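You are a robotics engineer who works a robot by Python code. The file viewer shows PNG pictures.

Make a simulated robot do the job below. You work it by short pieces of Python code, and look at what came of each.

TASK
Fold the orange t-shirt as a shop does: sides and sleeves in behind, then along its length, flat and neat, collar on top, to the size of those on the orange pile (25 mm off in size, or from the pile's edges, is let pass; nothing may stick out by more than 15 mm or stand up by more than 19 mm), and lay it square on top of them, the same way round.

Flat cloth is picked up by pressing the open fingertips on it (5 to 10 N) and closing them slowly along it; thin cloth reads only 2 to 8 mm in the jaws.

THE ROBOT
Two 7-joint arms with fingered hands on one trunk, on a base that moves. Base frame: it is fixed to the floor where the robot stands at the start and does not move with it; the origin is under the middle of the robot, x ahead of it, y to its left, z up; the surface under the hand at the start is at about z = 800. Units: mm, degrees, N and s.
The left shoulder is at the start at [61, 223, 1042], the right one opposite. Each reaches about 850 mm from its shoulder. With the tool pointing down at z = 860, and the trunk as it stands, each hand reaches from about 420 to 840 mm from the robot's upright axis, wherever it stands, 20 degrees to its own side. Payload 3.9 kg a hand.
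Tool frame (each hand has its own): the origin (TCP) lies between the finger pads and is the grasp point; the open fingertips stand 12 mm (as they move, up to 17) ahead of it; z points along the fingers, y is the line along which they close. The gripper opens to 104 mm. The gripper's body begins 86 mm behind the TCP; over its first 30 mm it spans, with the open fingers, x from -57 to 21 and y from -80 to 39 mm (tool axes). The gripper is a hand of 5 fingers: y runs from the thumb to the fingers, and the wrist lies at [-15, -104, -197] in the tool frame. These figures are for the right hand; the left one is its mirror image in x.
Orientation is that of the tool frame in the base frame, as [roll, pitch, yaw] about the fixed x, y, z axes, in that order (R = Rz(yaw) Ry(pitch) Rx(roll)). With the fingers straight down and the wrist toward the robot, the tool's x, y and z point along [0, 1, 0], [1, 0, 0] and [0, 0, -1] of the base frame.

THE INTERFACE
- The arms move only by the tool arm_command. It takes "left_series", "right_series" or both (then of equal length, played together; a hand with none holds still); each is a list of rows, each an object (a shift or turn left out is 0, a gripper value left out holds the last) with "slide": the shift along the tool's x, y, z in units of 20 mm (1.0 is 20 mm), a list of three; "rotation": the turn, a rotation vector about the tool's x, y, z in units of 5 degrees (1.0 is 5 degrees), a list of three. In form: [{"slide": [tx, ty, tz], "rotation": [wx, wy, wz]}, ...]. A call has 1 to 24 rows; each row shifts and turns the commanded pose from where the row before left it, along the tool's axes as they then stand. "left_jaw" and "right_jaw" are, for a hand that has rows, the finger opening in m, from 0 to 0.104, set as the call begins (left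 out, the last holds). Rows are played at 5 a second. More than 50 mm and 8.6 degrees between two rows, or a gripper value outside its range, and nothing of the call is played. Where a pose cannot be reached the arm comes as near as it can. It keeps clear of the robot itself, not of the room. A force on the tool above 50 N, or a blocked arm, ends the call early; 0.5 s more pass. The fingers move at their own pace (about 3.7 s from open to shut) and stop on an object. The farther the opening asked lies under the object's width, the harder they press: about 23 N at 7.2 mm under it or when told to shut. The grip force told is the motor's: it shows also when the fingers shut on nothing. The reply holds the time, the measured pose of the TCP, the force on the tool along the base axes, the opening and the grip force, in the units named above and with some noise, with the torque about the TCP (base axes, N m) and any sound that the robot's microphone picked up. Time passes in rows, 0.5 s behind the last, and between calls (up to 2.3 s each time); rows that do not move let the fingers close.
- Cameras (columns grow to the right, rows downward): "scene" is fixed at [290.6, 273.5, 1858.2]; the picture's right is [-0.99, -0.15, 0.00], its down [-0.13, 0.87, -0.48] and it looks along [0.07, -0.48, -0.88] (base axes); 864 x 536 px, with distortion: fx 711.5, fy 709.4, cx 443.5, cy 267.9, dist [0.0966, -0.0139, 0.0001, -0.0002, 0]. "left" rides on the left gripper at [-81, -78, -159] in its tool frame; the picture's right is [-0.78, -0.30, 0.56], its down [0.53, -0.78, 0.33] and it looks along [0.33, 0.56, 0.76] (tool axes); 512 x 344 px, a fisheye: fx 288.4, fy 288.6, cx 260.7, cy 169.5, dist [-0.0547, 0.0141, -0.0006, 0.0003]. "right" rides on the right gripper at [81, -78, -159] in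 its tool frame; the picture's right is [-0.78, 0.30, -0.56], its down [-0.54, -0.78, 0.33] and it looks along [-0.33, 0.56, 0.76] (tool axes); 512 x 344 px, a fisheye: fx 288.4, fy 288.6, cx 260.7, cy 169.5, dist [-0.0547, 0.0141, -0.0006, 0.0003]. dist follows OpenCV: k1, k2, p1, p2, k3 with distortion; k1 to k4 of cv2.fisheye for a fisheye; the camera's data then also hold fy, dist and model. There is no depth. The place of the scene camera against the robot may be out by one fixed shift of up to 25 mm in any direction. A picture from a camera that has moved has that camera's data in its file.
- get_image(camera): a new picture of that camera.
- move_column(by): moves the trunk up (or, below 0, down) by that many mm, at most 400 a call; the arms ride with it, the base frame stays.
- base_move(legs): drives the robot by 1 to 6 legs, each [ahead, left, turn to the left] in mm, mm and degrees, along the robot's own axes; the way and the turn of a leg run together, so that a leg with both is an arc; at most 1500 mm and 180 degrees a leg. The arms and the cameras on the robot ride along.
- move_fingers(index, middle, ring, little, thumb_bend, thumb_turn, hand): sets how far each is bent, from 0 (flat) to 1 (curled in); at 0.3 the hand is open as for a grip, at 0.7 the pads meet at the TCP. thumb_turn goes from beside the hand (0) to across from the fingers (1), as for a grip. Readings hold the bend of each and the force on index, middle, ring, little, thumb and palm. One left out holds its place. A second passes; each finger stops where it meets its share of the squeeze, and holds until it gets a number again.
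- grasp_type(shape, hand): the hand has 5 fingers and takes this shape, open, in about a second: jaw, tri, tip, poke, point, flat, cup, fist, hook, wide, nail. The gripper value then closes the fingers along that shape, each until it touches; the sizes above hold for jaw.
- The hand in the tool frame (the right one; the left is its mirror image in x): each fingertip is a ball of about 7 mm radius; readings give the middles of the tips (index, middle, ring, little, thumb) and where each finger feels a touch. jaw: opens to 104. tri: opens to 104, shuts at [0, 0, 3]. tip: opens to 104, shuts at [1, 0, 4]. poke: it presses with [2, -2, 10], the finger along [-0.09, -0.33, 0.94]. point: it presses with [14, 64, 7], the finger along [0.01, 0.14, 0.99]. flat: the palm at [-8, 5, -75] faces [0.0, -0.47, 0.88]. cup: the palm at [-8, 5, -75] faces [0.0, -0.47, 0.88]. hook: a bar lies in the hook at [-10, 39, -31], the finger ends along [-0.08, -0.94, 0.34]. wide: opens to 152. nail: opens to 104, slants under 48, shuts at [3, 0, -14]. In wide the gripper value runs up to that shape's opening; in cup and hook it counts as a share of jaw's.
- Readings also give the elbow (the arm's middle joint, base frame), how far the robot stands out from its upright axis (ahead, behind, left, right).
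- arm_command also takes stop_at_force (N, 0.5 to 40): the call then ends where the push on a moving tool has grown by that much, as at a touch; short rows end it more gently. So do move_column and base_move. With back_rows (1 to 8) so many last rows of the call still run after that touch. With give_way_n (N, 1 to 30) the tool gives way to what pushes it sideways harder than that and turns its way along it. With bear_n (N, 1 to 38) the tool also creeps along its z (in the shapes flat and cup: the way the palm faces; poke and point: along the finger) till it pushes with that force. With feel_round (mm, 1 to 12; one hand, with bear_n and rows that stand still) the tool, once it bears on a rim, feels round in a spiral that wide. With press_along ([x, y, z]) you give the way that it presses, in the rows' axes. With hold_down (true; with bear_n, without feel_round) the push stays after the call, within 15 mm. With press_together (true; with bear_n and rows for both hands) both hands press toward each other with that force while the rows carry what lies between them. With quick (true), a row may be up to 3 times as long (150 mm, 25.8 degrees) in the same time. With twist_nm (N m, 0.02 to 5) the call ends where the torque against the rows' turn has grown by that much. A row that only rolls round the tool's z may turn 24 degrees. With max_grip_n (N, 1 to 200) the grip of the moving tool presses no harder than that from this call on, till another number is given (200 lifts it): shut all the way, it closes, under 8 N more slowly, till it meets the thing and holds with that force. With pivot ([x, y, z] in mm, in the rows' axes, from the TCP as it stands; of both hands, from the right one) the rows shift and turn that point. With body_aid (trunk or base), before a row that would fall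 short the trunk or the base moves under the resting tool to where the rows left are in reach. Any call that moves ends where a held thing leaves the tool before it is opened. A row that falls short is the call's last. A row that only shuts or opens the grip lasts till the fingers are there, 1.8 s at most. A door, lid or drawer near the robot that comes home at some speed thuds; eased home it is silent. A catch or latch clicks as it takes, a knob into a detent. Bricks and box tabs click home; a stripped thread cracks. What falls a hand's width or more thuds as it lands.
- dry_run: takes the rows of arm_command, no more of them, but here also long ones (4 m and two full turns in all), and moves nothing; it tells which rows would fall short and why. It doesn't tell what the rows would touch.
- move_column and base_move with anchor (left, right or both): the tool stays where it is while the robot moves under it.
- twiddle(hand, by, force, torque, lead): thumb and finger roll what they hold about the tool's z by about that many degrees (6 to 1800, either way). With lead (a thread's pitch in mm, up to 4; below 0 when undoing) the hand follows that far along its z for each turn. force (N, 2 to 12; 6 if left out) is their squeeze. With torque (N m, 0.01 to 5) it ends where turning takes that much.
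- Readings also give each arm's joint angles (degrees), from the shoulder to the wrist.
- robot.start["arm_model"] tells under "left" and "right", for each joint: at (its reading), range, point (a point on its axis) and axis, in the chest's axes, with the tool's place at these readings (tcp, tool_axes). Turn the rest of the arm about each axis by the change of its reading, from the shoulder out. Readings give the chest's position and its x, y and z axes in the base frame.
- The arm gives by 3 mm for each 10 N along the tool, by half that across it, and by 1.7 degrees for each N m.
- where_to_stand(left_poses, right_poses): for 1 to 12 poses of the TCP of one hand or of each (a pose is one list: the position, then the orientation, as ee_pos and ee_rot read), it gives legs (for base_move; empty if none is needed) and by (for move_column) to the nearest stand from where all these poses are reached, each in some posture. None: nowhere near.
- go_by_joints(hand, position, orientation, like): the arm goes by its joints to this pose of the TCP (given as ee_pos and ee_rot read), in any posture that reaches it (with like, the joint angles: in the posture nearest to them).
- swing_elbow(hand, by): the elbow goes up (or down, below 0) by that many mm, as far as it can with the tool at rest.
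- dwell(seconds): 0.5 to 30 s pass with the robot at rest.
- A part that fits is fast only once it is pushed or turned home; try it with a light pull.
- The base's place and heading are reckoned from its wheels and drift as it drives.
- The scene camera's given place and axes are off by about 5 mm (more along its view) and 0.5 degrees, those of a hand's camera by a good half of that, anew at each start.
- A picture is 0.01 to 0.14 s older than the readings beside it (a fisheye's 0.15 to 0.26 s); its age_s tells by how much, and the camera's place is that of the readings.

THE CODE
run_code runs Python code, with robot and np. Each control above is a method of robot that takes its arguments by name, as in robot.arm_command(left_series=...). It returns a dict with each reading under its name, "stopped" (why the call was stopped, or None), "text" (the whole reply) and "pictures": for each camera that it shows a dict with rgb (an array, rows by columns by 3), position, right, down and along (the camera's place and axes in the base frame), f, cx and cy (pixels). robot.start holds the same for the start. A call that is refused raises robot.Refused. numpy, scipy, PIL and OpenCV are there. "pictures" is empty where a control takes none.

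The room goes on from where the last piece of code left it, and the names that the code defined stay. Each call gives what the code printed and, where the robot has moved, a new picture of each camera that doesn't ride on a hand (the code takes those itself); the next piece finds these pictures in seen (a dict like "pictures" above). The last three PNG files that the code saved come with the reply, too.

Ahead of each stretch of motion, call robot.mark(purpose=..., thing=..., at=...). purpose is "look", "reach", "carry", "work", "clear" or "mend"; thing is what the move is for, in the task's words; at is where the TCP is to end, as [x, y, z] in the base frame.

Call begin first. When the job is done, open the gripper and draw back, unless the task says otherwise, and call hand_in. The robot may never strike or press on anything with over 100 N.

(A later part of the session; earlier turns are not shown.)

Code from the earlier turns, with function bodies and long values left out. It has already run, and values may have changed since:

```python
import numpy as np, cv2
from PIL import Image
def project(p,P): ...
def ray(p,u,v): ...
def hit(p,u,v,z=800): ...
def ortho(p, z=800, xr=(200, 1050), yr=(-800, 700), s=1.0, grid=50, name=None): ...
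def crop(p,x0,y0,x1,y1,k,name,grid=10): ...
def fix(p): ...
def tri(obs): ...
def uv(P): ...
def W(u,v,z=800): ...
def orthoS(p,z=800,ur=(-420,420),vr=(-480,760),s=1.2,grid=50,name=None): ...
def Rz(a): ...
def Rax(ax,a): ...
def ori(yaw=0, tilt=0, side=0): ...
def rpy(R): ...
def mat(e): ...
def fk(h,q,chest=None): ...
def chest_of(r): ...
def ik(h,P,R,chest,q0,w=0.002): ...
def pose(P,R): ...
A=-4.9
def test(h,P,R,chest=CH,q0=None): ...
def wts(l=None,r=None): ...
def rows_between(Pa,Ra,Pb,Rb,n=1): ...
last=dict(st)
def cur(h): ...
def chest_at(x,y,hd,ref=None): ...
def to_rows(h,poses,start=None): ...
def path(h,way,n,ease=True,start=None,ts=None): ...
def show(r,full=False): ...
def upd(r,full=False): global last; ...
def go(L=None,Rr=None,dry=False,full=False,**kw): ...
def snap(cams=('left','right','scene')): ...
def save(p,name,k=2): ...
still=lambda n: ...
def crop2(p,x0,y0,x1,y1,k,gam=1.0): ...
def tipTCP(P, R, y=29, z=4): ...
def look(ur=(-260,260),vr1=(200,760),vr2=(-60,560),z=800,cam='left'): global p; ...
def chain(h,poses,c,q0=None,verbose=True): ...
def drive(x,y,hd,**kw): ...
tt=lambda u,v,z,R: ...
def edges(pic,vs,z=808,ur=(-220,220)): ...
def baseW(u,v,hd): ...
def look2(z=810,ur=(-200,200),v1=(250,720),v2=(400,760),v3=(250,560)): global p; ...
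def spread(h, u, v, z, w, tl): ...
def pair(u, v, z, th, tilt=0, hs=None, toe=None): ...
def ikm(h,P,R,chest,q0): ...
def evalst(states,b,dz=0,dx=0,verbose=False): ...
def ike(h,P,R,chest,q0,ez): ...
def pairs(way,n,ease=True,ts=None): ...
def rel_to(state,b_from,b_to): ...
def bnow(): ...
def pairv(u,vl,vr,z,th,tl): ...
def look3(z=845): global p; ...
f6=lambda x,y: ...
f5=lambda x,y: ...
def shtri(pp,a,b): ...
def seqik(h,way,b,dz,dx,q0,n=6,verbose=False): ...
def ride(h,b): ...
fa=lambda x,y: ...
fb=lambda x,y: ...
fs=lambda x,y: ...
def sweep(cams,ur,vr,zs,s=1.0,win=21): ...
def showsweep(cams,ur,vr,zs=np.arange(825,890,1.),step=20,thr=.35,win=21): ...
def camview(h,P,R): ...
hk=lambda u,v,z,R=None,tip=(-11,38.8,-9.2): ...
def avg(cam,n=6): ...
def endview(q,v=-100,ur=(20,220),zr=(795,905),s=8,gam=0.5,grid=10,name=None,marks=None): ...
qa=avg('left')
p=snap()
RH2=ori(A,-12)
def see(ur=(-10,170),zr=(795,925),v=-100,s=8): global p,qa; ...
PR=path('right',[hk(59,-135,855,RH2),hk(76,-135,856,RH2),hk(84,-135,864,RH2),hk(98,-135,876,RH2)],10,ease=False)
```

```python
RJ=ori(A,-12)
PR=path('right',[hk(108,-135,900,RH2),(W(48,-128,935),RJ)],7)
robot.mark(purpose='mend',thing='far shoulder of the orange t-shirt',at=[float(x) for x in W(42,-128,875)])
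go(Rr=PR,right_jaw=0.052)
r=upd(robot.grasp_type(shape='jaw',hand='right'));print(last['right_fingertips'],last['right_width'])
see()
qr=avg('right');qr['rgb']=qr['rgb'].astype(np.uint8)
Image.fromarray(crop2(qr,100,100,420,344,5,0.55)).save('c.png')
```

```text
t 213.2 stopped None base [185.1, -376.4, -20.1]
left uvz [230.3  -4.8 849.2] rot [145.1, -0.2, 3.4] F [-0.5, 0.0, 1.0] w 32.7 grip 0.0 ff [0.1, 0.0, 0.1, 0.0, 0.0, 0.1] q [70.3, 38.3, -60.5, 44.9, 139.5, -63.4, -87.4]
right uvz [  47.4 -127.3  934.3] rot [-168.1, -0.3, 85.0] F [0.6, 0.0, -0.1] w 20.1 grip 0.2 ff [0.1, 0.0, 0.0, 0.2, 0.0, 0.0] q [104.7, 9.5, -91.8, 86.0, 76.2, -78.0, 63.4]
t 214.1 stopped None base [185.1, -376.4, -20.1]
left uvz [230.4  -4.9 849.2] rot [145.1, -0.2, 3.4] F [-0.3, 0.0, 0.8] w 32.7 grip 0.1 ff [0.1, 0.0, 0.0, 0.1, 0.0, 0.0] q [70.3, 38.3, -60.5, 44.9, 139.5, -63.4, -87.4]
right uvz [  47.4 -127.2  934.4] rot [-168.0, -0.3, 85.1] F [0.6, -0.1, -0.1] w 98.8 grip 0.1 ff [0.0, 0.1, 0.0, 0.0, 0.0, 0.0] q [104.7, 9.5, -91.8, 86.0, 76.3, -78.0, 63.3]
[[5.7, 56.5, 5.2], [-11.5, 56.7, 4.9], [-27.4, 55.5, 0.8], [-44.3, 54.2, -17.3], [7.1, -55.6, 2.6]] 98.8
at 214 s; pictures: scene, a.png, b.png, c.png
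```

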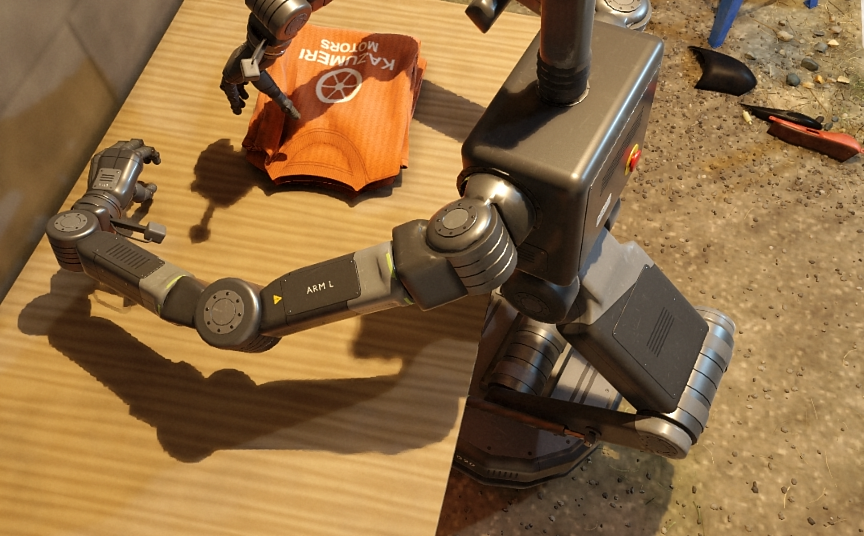

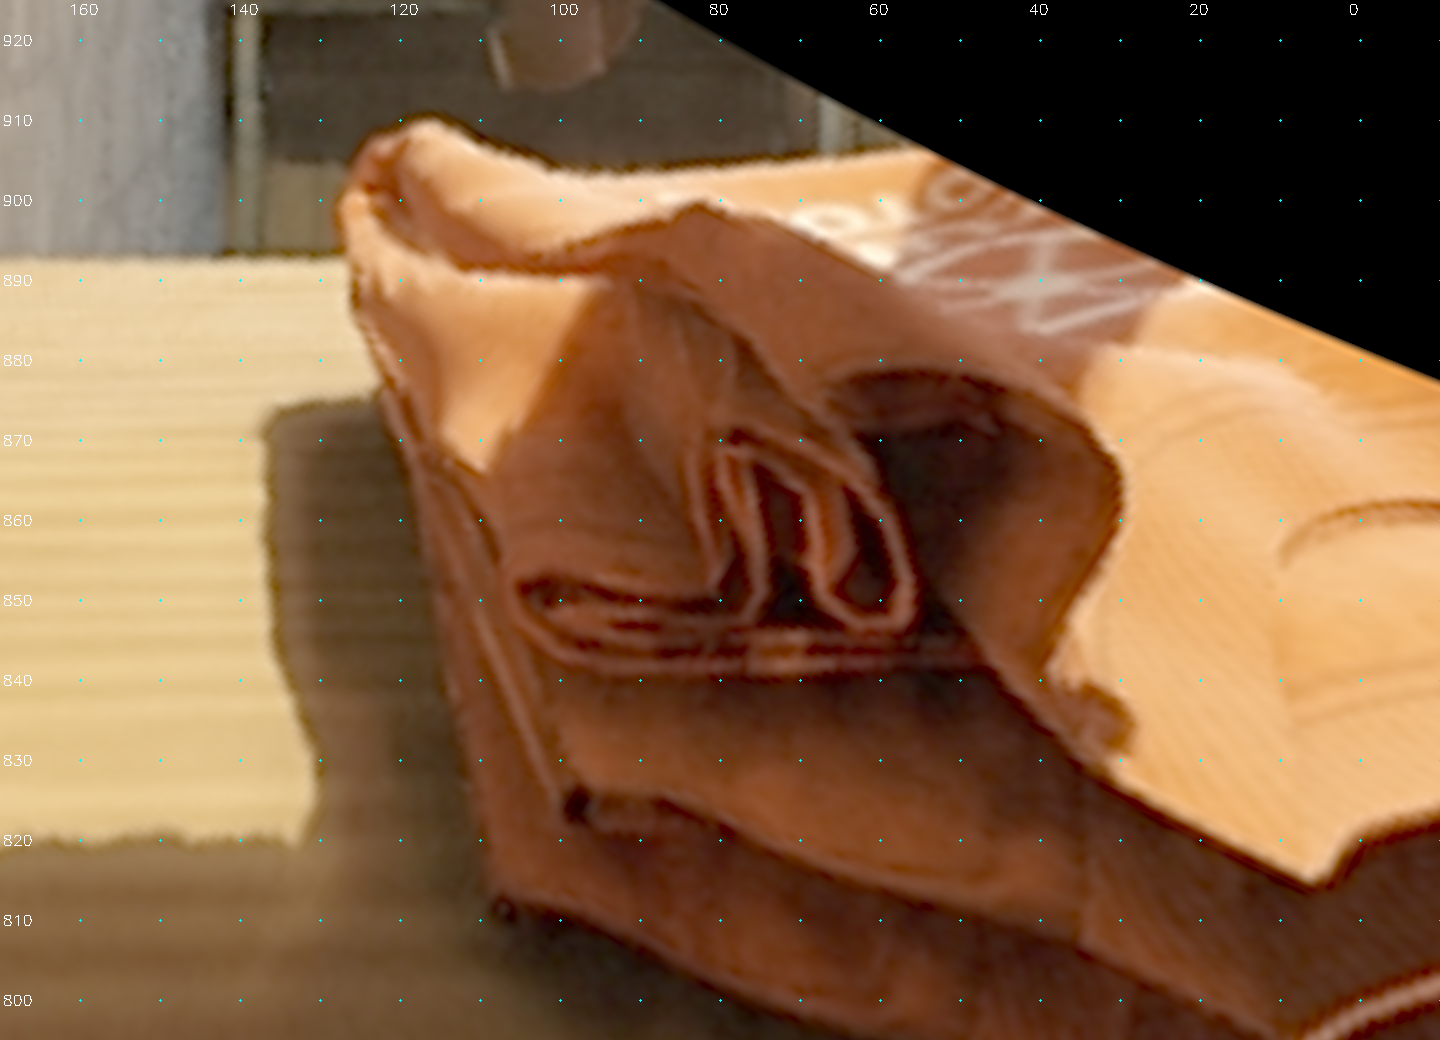

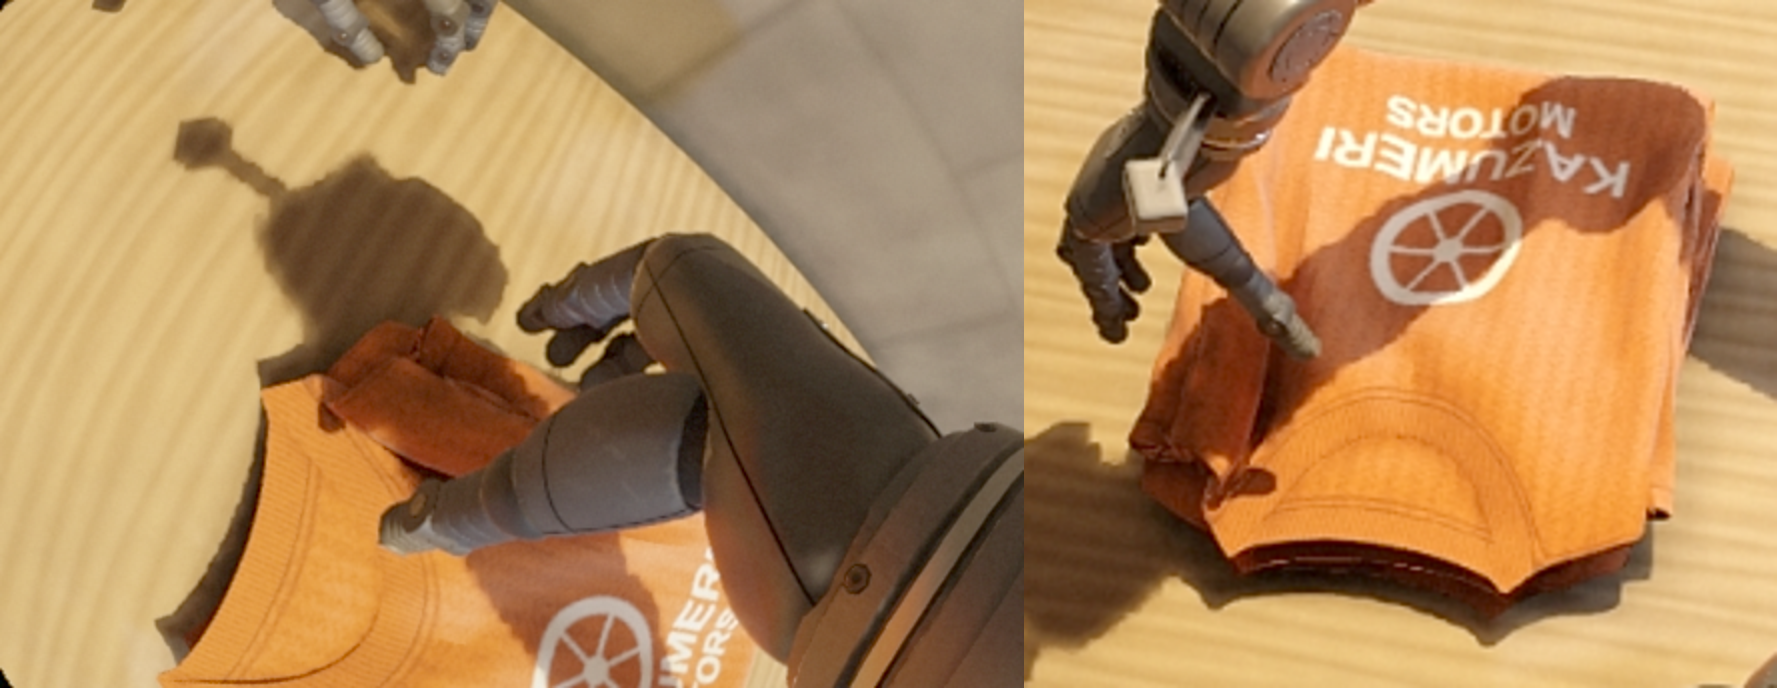

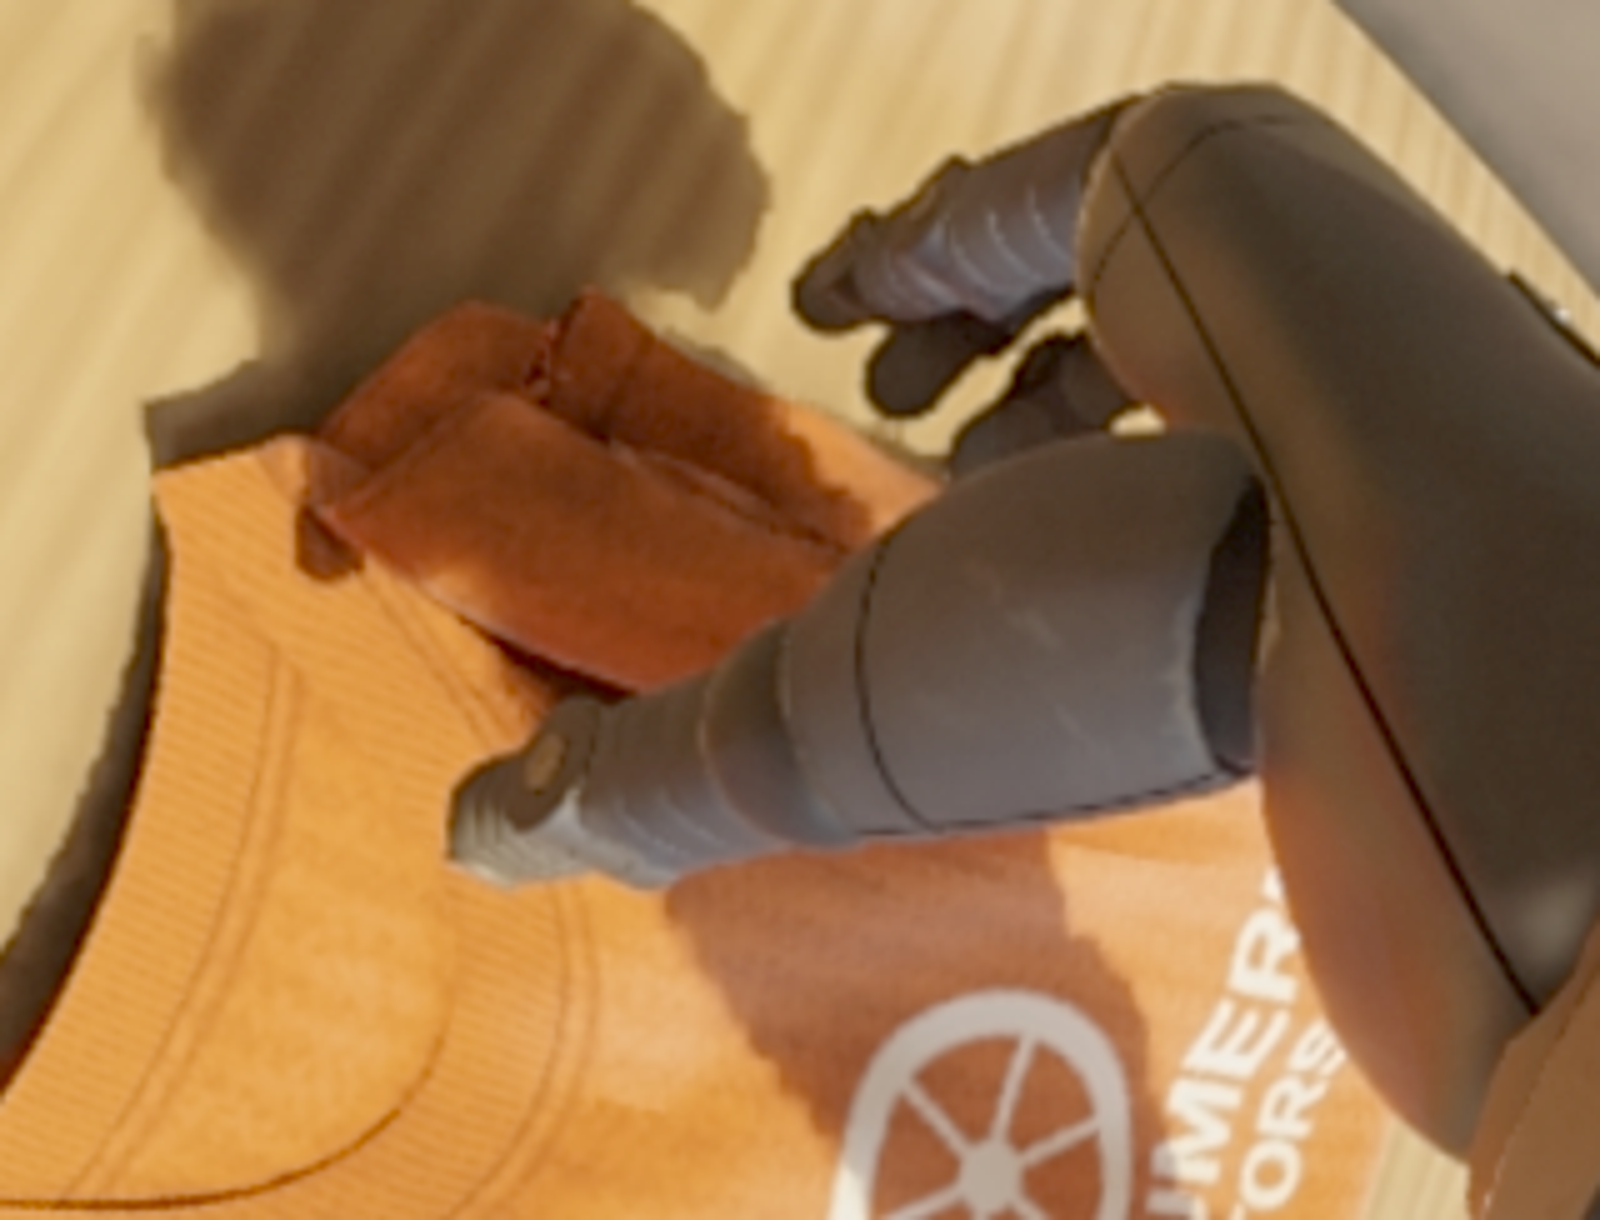

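```python
qs=avg('scene',4);qs['rgb']=qs['rgb'].astype(np.uint8)
def gam(im,g=.55): return ((im/255.)**g*255).astype(np.uint8)
Image.fromarray(np.vstack([gam(orthoS(q,z=876,ur=(-30,140),vr=(-330,-20),s=4.2,grid=20)) for q in(qr,qs)])).save('a.png')
def ev(u,z,v=-100): return (qa,)+tuple(project(qa,W(u,v,z))[0])
fr=lambda x,y:(qr,100+x/5-.4,100+y/5-.4)
for n,o in[('lip end',[fr(490,392),ev(66,876)]),('hem corner',[fr(588,290),ev(106,851)]),('seam bend',[fr(318,512),ev(30,865)]),('pile corner',[fr(470,300),ev(98,825)])]:
    X,e=tri(o);print(n,uv(X),e)
Z,Q=showsweep([qr,qs],(-20,130),(-260,-60),zs=np.arange(830,900,1.),step=10,win=17,thr=.3)
```

```text
lip end [ 68.3 -88.1 878.7] [array([ 0.7, -0.6]), array([ 0.9, -0.1])]
hem corner [ 104.8 -100.1  850.3] [array([ 1., -1.]), array([ 1.5, -0.1])]
seam bend [ 38.3 -74.3 872.1] [array([ 2.1, -1.5]), array([ 2.4, -0.5])]
pile corner [ 97.5 -84.2 831.2] [array([ 2. , -1.8]), array([ 3. , -0.3])]
      -70  -80  -90 -100 -110 -120 -130 -140 -150 -160 -170 -180 -190 -200 -210 -220 -230 -240 -250
 120   42   39   70   82   82   84   31   30   30    .    .   33   30   78    .    .    .   46    .
 110   43   40   37   82   95   49   45   39   36   99   49   94   88    .    .   69    .    .    .
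 100   44   39   36   56   60   57   58   63   65   59   57    .    .   99   81    .    .    .    .
  90   83   38   36   55   72   61   64   67   67   68    .    .    .    .    .    .    .    .    .
  80   35   35   85   81   83   82   72   70   83    .    .    .    .    .    .    .   30    .    .
  70   34   33   89   88   95   80   81   91    .    .    .    .    .    .    .    .   34   84   80
  60   91   91   91   91   92   92   90    .    .   40    .    .    .    .    .    .    .   87   82
  50   94    .    .   88   91   92    .    .    .    .    .   51    .    .    .    .    .   38   59
  40   70   73    .   87   57   69   70   69    .    .   53   46    .   58   71   68   65   66   64
  30   61    .    .    .   59   57    .    .    .   99   35   48    .   69   71   68   63   31   66
  20    .   48    .    .    .   56    .    .    .   99    .    .   97   68   65   35   30   56   55
  10    .   46   46   53    .    .    .   72   67   67   30   96   67   65   61   59   58   56   56
   0   44   46   46   48    .    .    .   75   72   68   66   63   63   63   61   60   59   55   54
 -10   43    .   46   47   51   94    .    .   63   63   66   63   59   57   77   63   57   57   56
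at 214 s; pictures: a.png
```

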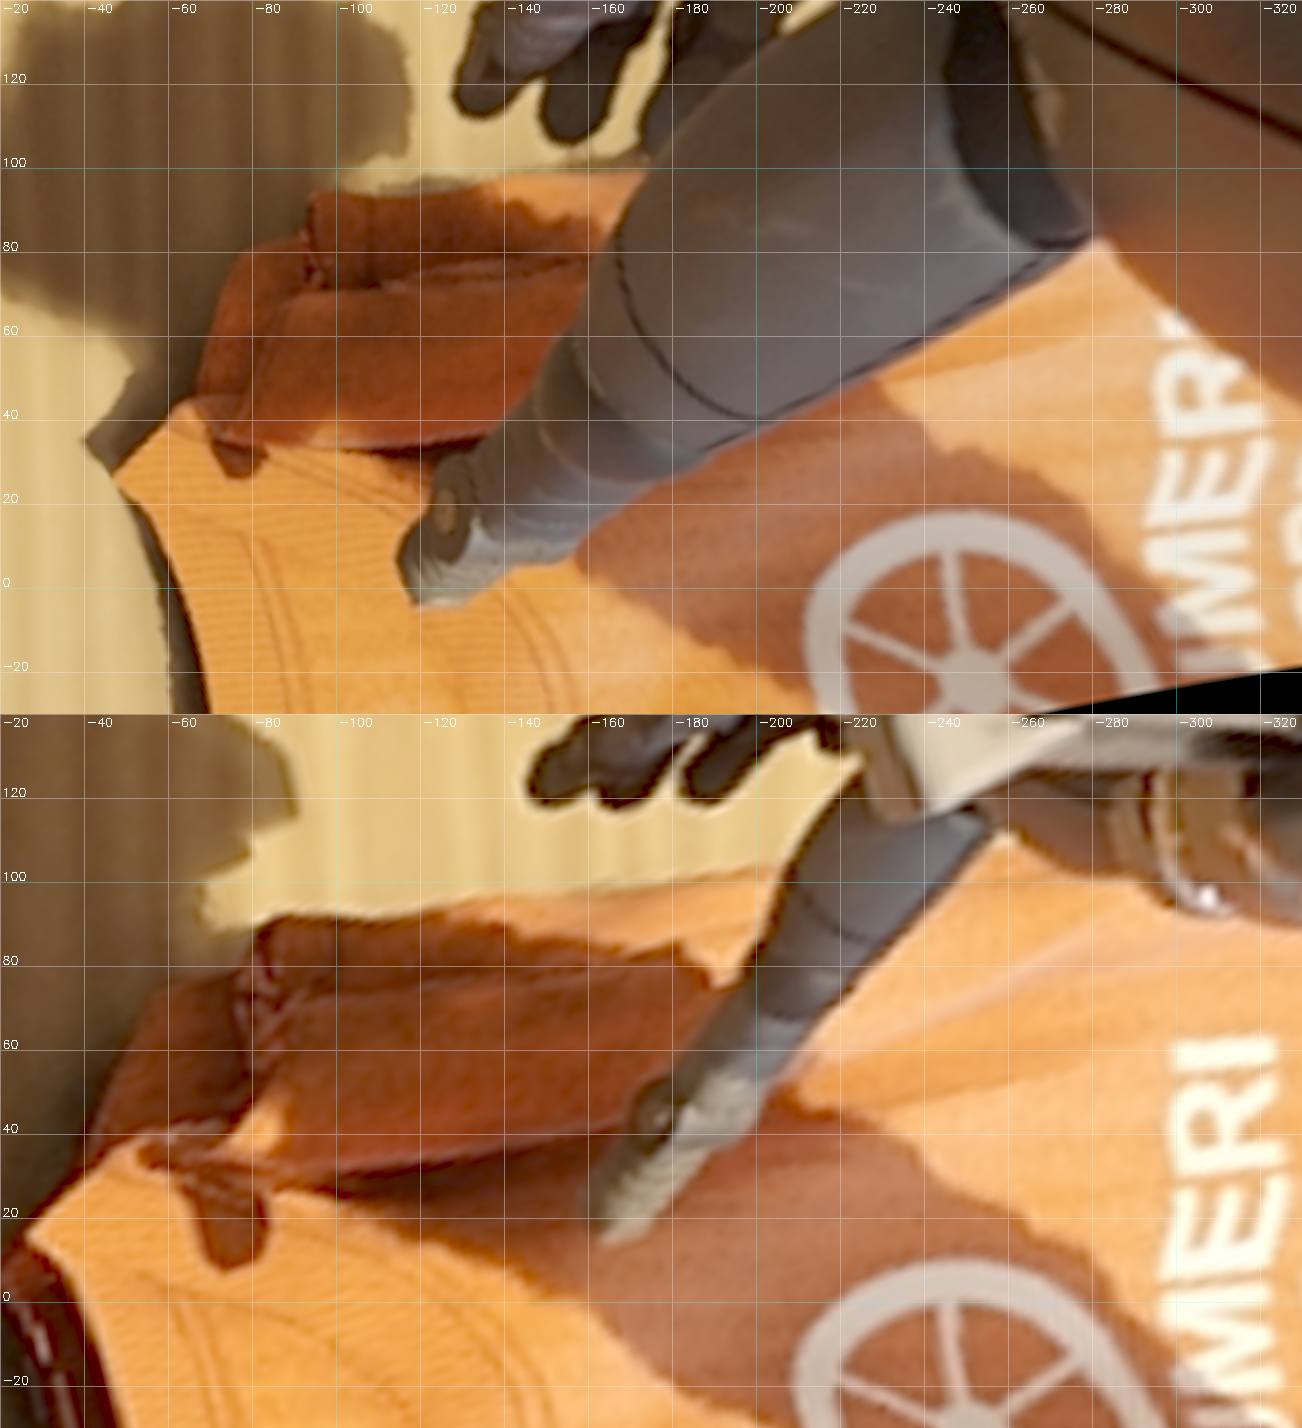

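```python
def thumbpose(u,v,z,w,tl,yw=7):
    R=ori(A+yw,tl);return W(u,v,z)-R@np.array([0,-(w/2+7.5),3.0]),R
# come down while closing to 40
PR=path('right',[thumbpose(22,-118,918,42,10),thumbpose(22,-118,873,42,14)],13)
go(Rr=PR,dry=True)
go(Rr=PR,right_jaw=0.042)
print([uv(cur('right')[0]+cur('right')[1]@np.array(t)) for t in last['right_fingertips']])
see()
```

```text
every row is in reach
right fingertips at the last pose, as now bent (base frame): [[744.0, -470.0, 893.0], [746.0, -487.0, 893.0], [745.0, -503.0, 896.0], [739.0, -520.0, 913.0], [636.0, -473.0, 867.0]]
t 217.4 stopped None base [185.1, -376.4, -20.1]
left uvz [230.3  -4.8 849.3] rot [145.1, -0.2, 3.4] F [-0.6, 0.0, 0.9] w 32.7 grip 0.0 ff [0.0, 0.0, 0.1, 0.1, 0.1, 0.1] q [70.3, 38.3, -60.5, 44.7, 139.5, -63.5, -87.5]
right uvz [  48.6 -115.   882.8] rot [166.0, 0.2, 91.8] F [0.3, 0.2, 0.1] w 41.0 grip 0.1 ff [0.0, 0.0, 0.0, 0.1, 0.0, 0.0] q [98.2, 15.3, -101.1, 106.8, 36.7, -67.4, 85.2]
[array([  75.8, -104.8,  885.7]), array([  78.1, -122.4,  885.8]), array([  79.4, -138.9,  888.8]), array([  79.8, -155.2,  901.8]), array([  20. , -117.6,  873.4])]
at 217 s; pictures: scene, a.png, b.png
```

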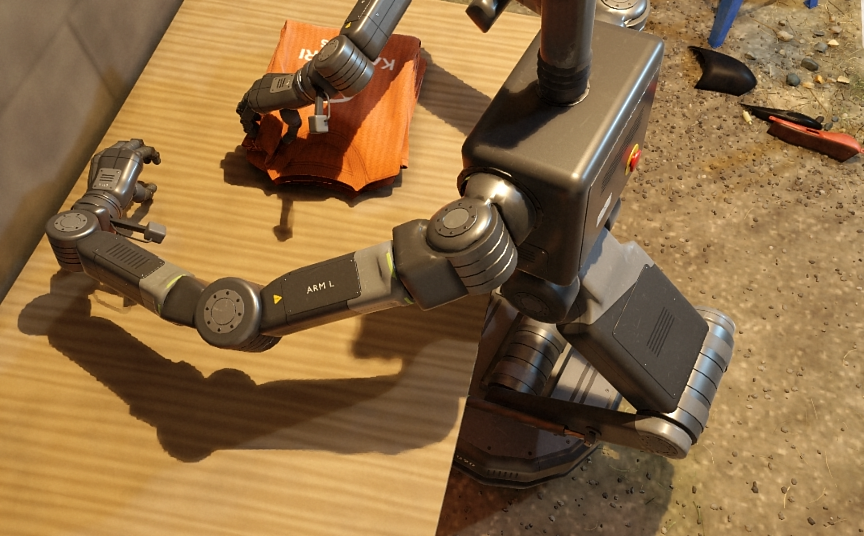

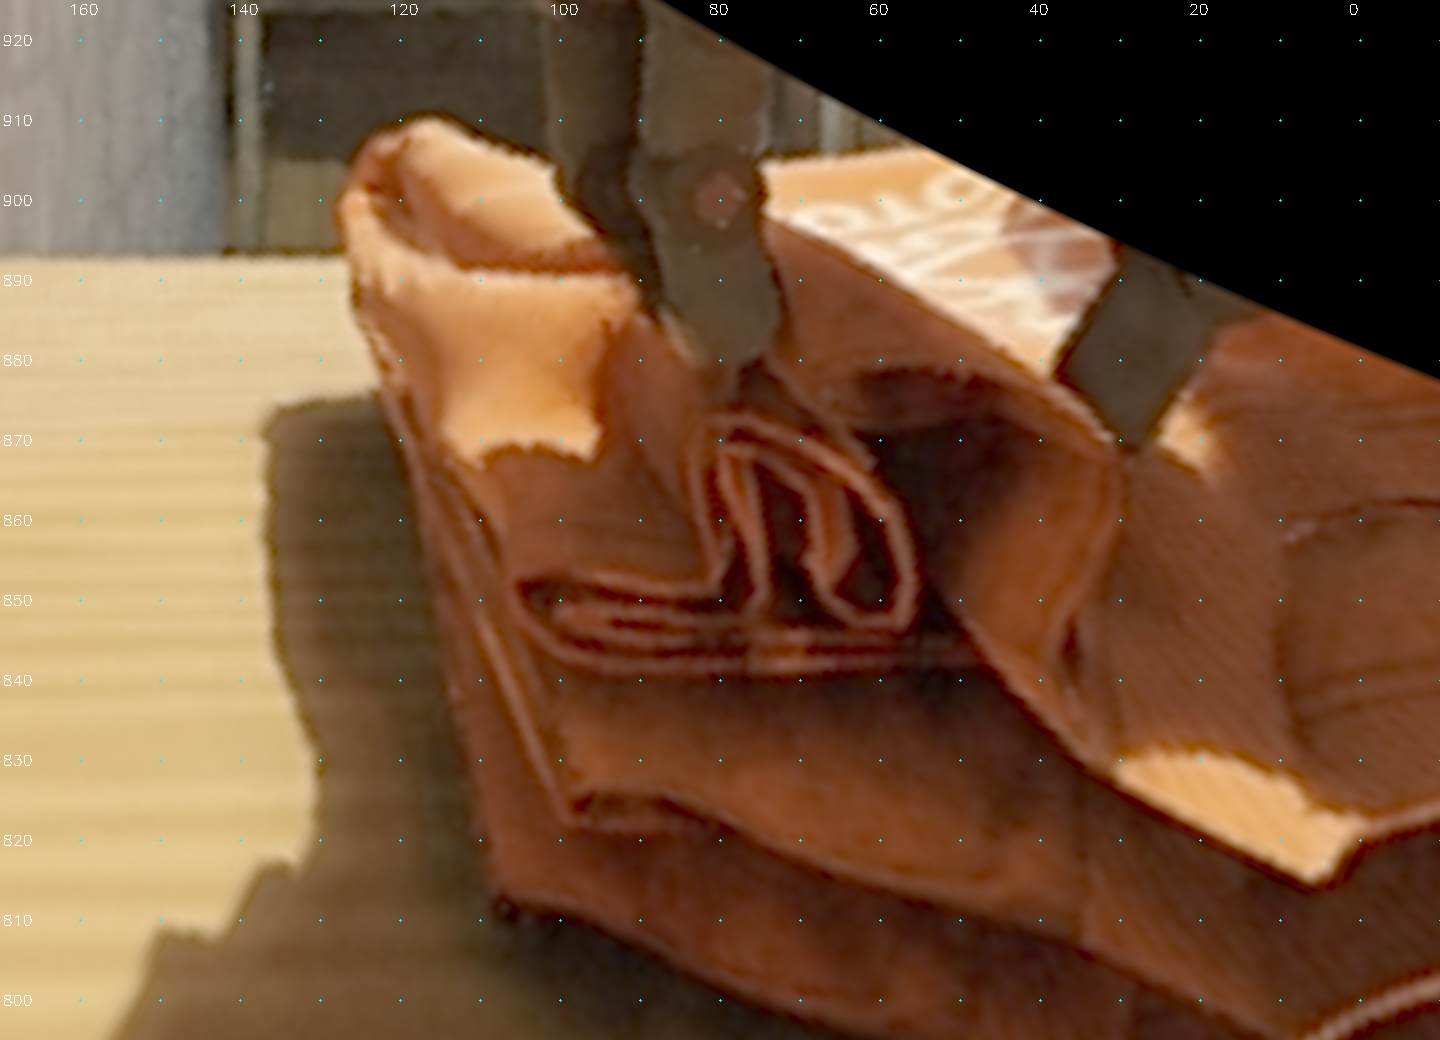

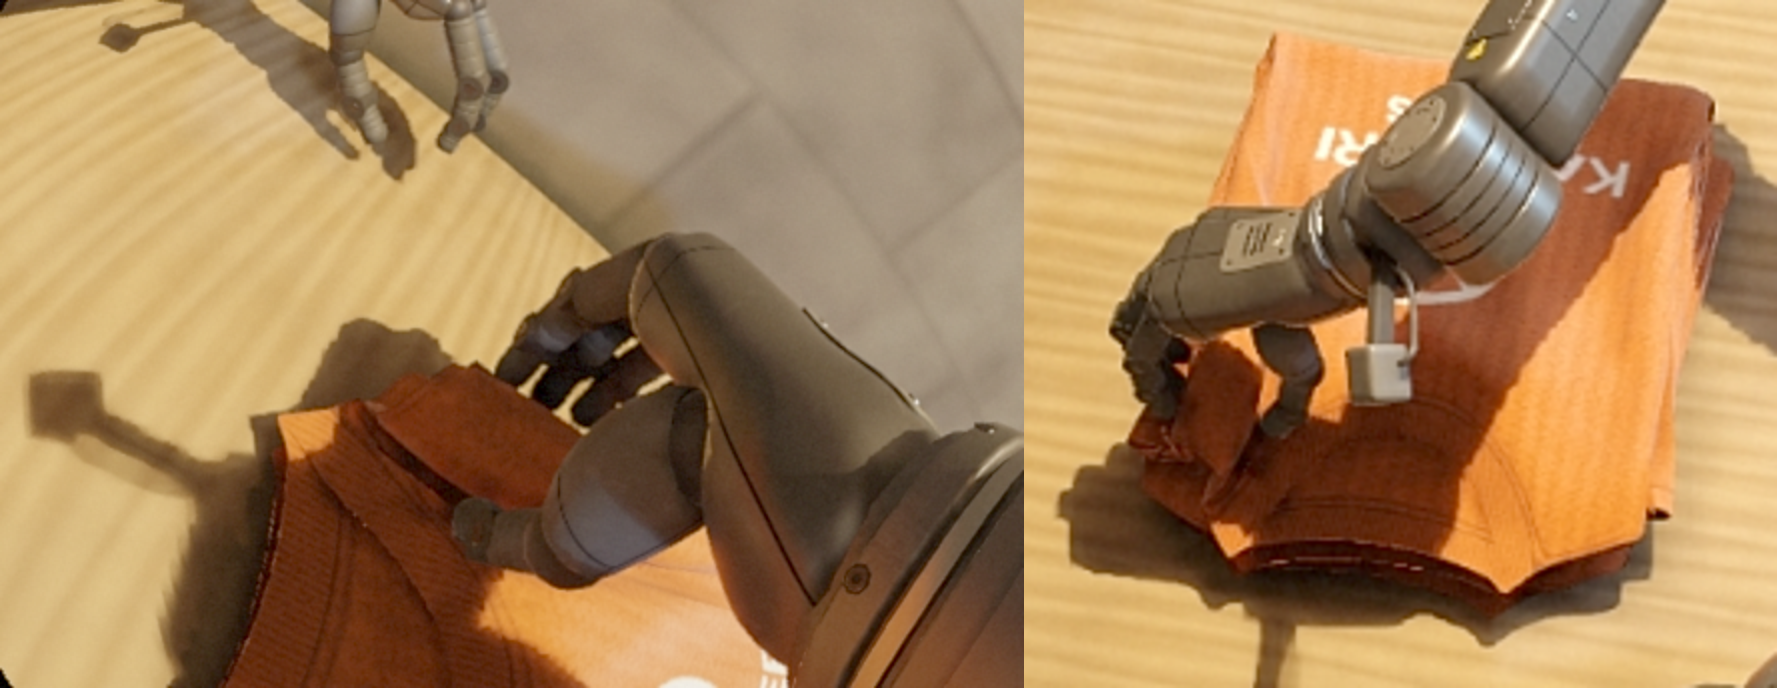

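```python
ws=[39,33.5,28,22.5,17,11.5,6,2,0,0]
tls=[12,9,6,4,3,2,2,2,2,2]
PR=[thumbpose(21+min(i,7)*0.8,-117.6,872.5,w,tl) for i,(w,tl) in enumerate(zip(ws,tls))]
go(Rr=PR,right_jaw=0.0)
print([uv(cur('right')[0]+cur('right')[1]@np.array(t)) for t in last['right_fingertips']])
see()
```

```text
t 219.8 stopped None base [185.1, -376.4, -20.1]
left uvz [230.4  -4.8 849.2] rot [145.1, -0.2, 3.4] F [-0.6, 0.0, 0.7] w 32.7 grip 0.0 ff [0.1, 0.0, 0.0, 0.0, 0.0, 0.0] q [70.3, 38.3, -60.5, 44.7, 139.5, -63.5, -87.5]
right uvz [  34.6 -117.4  875.8] rot [177.9, 0.3, 92.2] F [0.4, 0.0, -0.2] w 0.0 grip 23.5 ff [0.0, 0.1, 0.0, 0.0, 0.0, 0.0] q [99.8, 14.0, -99.1, 101.9, 53.3, -67.7, 75.6]
[array([  35.9, -110.2,  872. ]), array([  39.5, -123.9,  869.8]), array([  38.2, -144.8,  876.3]), array([  40.3, -160.4,  887.7]), array([  21.6, -118.5,  871.6])]
at 221 s; pictures: scene, a.png, b.png
```

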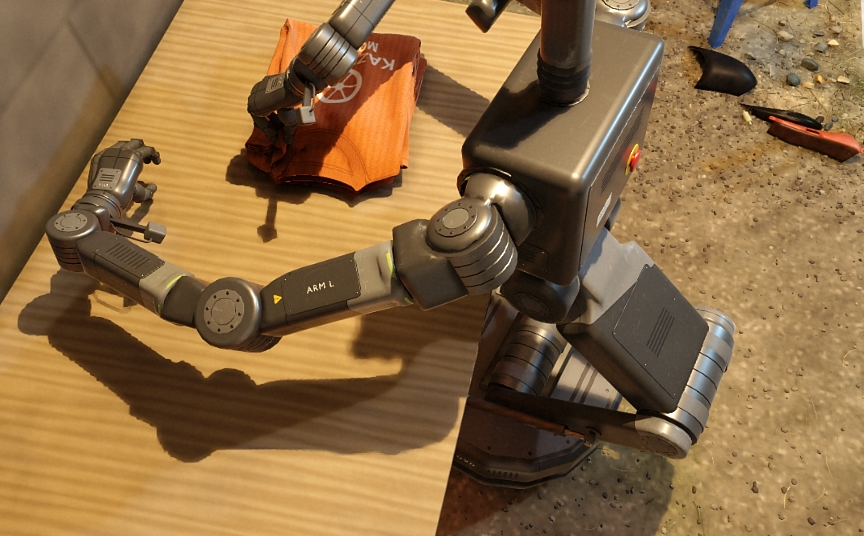

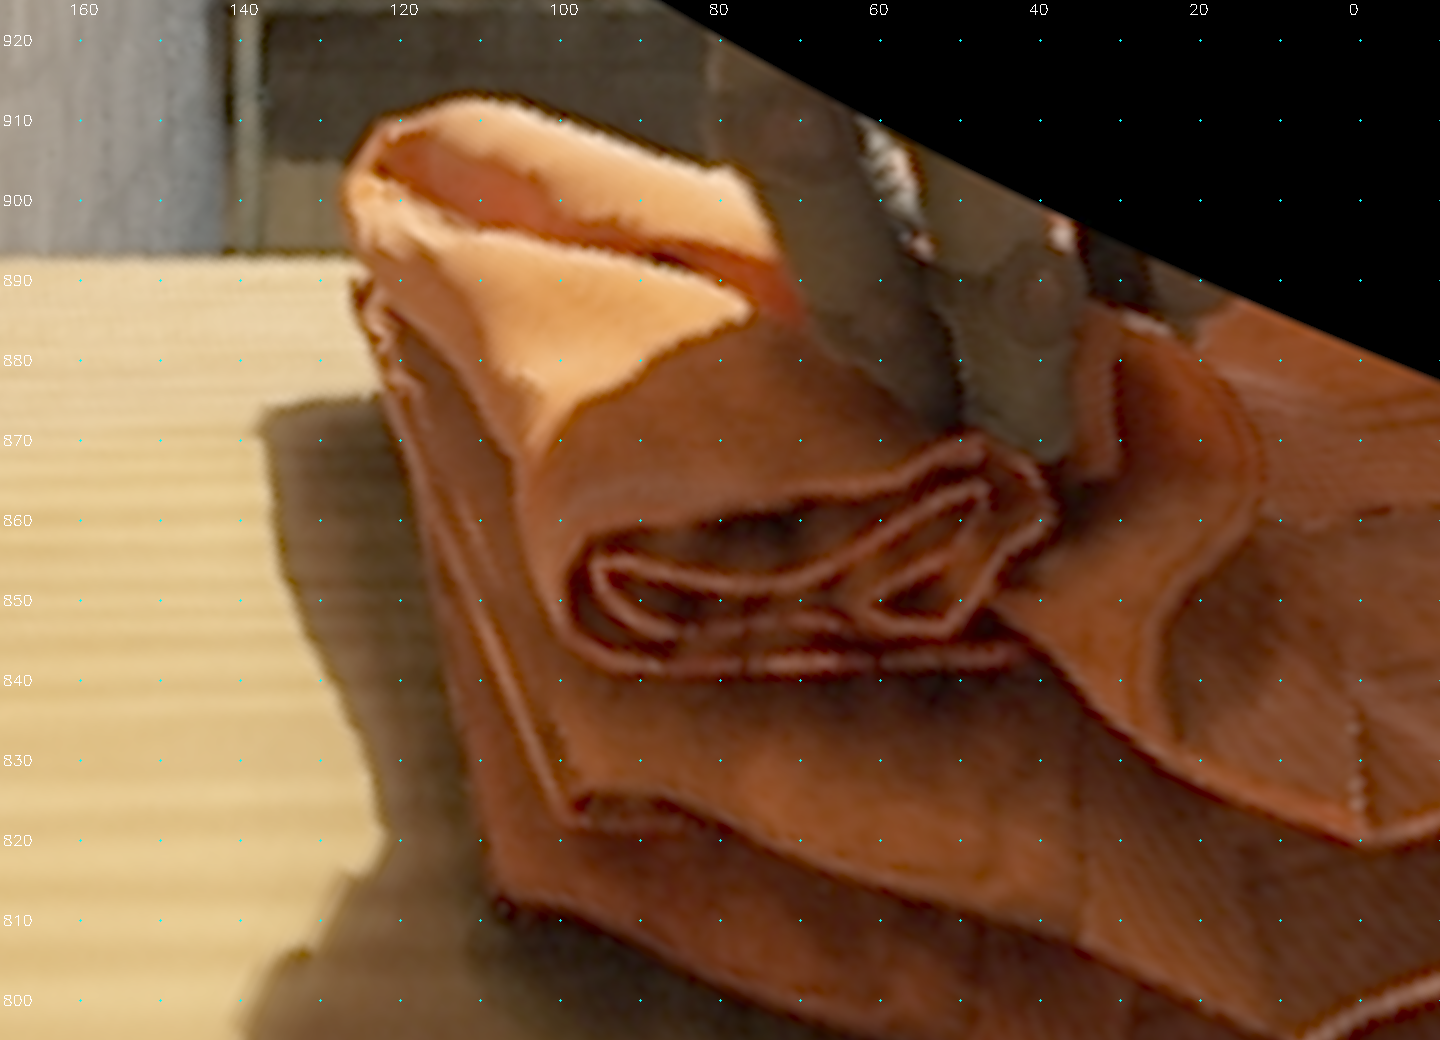

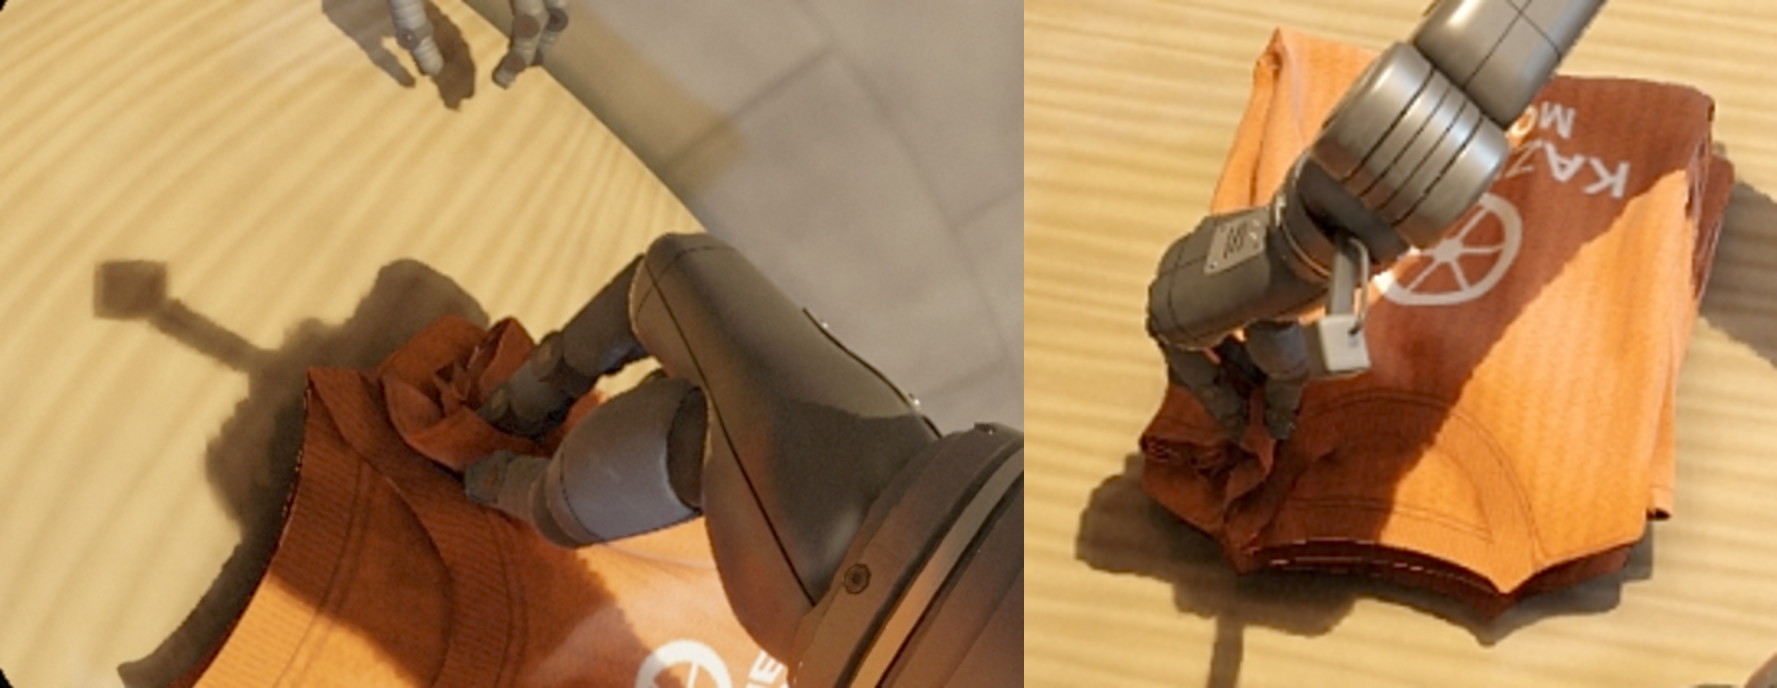

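```python
RP=ori(A+7,0)
PR=path('right',[(W(26,-124,905),RP)],5)
go(Rr=PR)
see()
```

```text
t 223.5 stopped None base [185.1, -376.4, -20.1]
left uvz [230.4  -4.8 849.2] rot [145.1, -0.2, 3.4] F [-0.5, -0.1, 0.8] w 32.7 grip 0.0 ff [0.0, 0.0, 0.0, 0.0, 0.0, 0.1] q [70.3, 38.3, -60.4, 44.7, 139.5, -63.5, -87.5]
right uvz [  25.6 -123.5  905.5] rot [-179.8, -0.3, 92.0] F [0.2, 0.0, -0.2] w 0.0 grip 22.6 ff [0.0, 0.0, 0.0, 0.0, 0.0, 0.1] q [103.2, 15.5, -96.9, 102.8, 60.4, -69.4, 72.9]
at 224 s; pictures: scene, a.png, b.png
```

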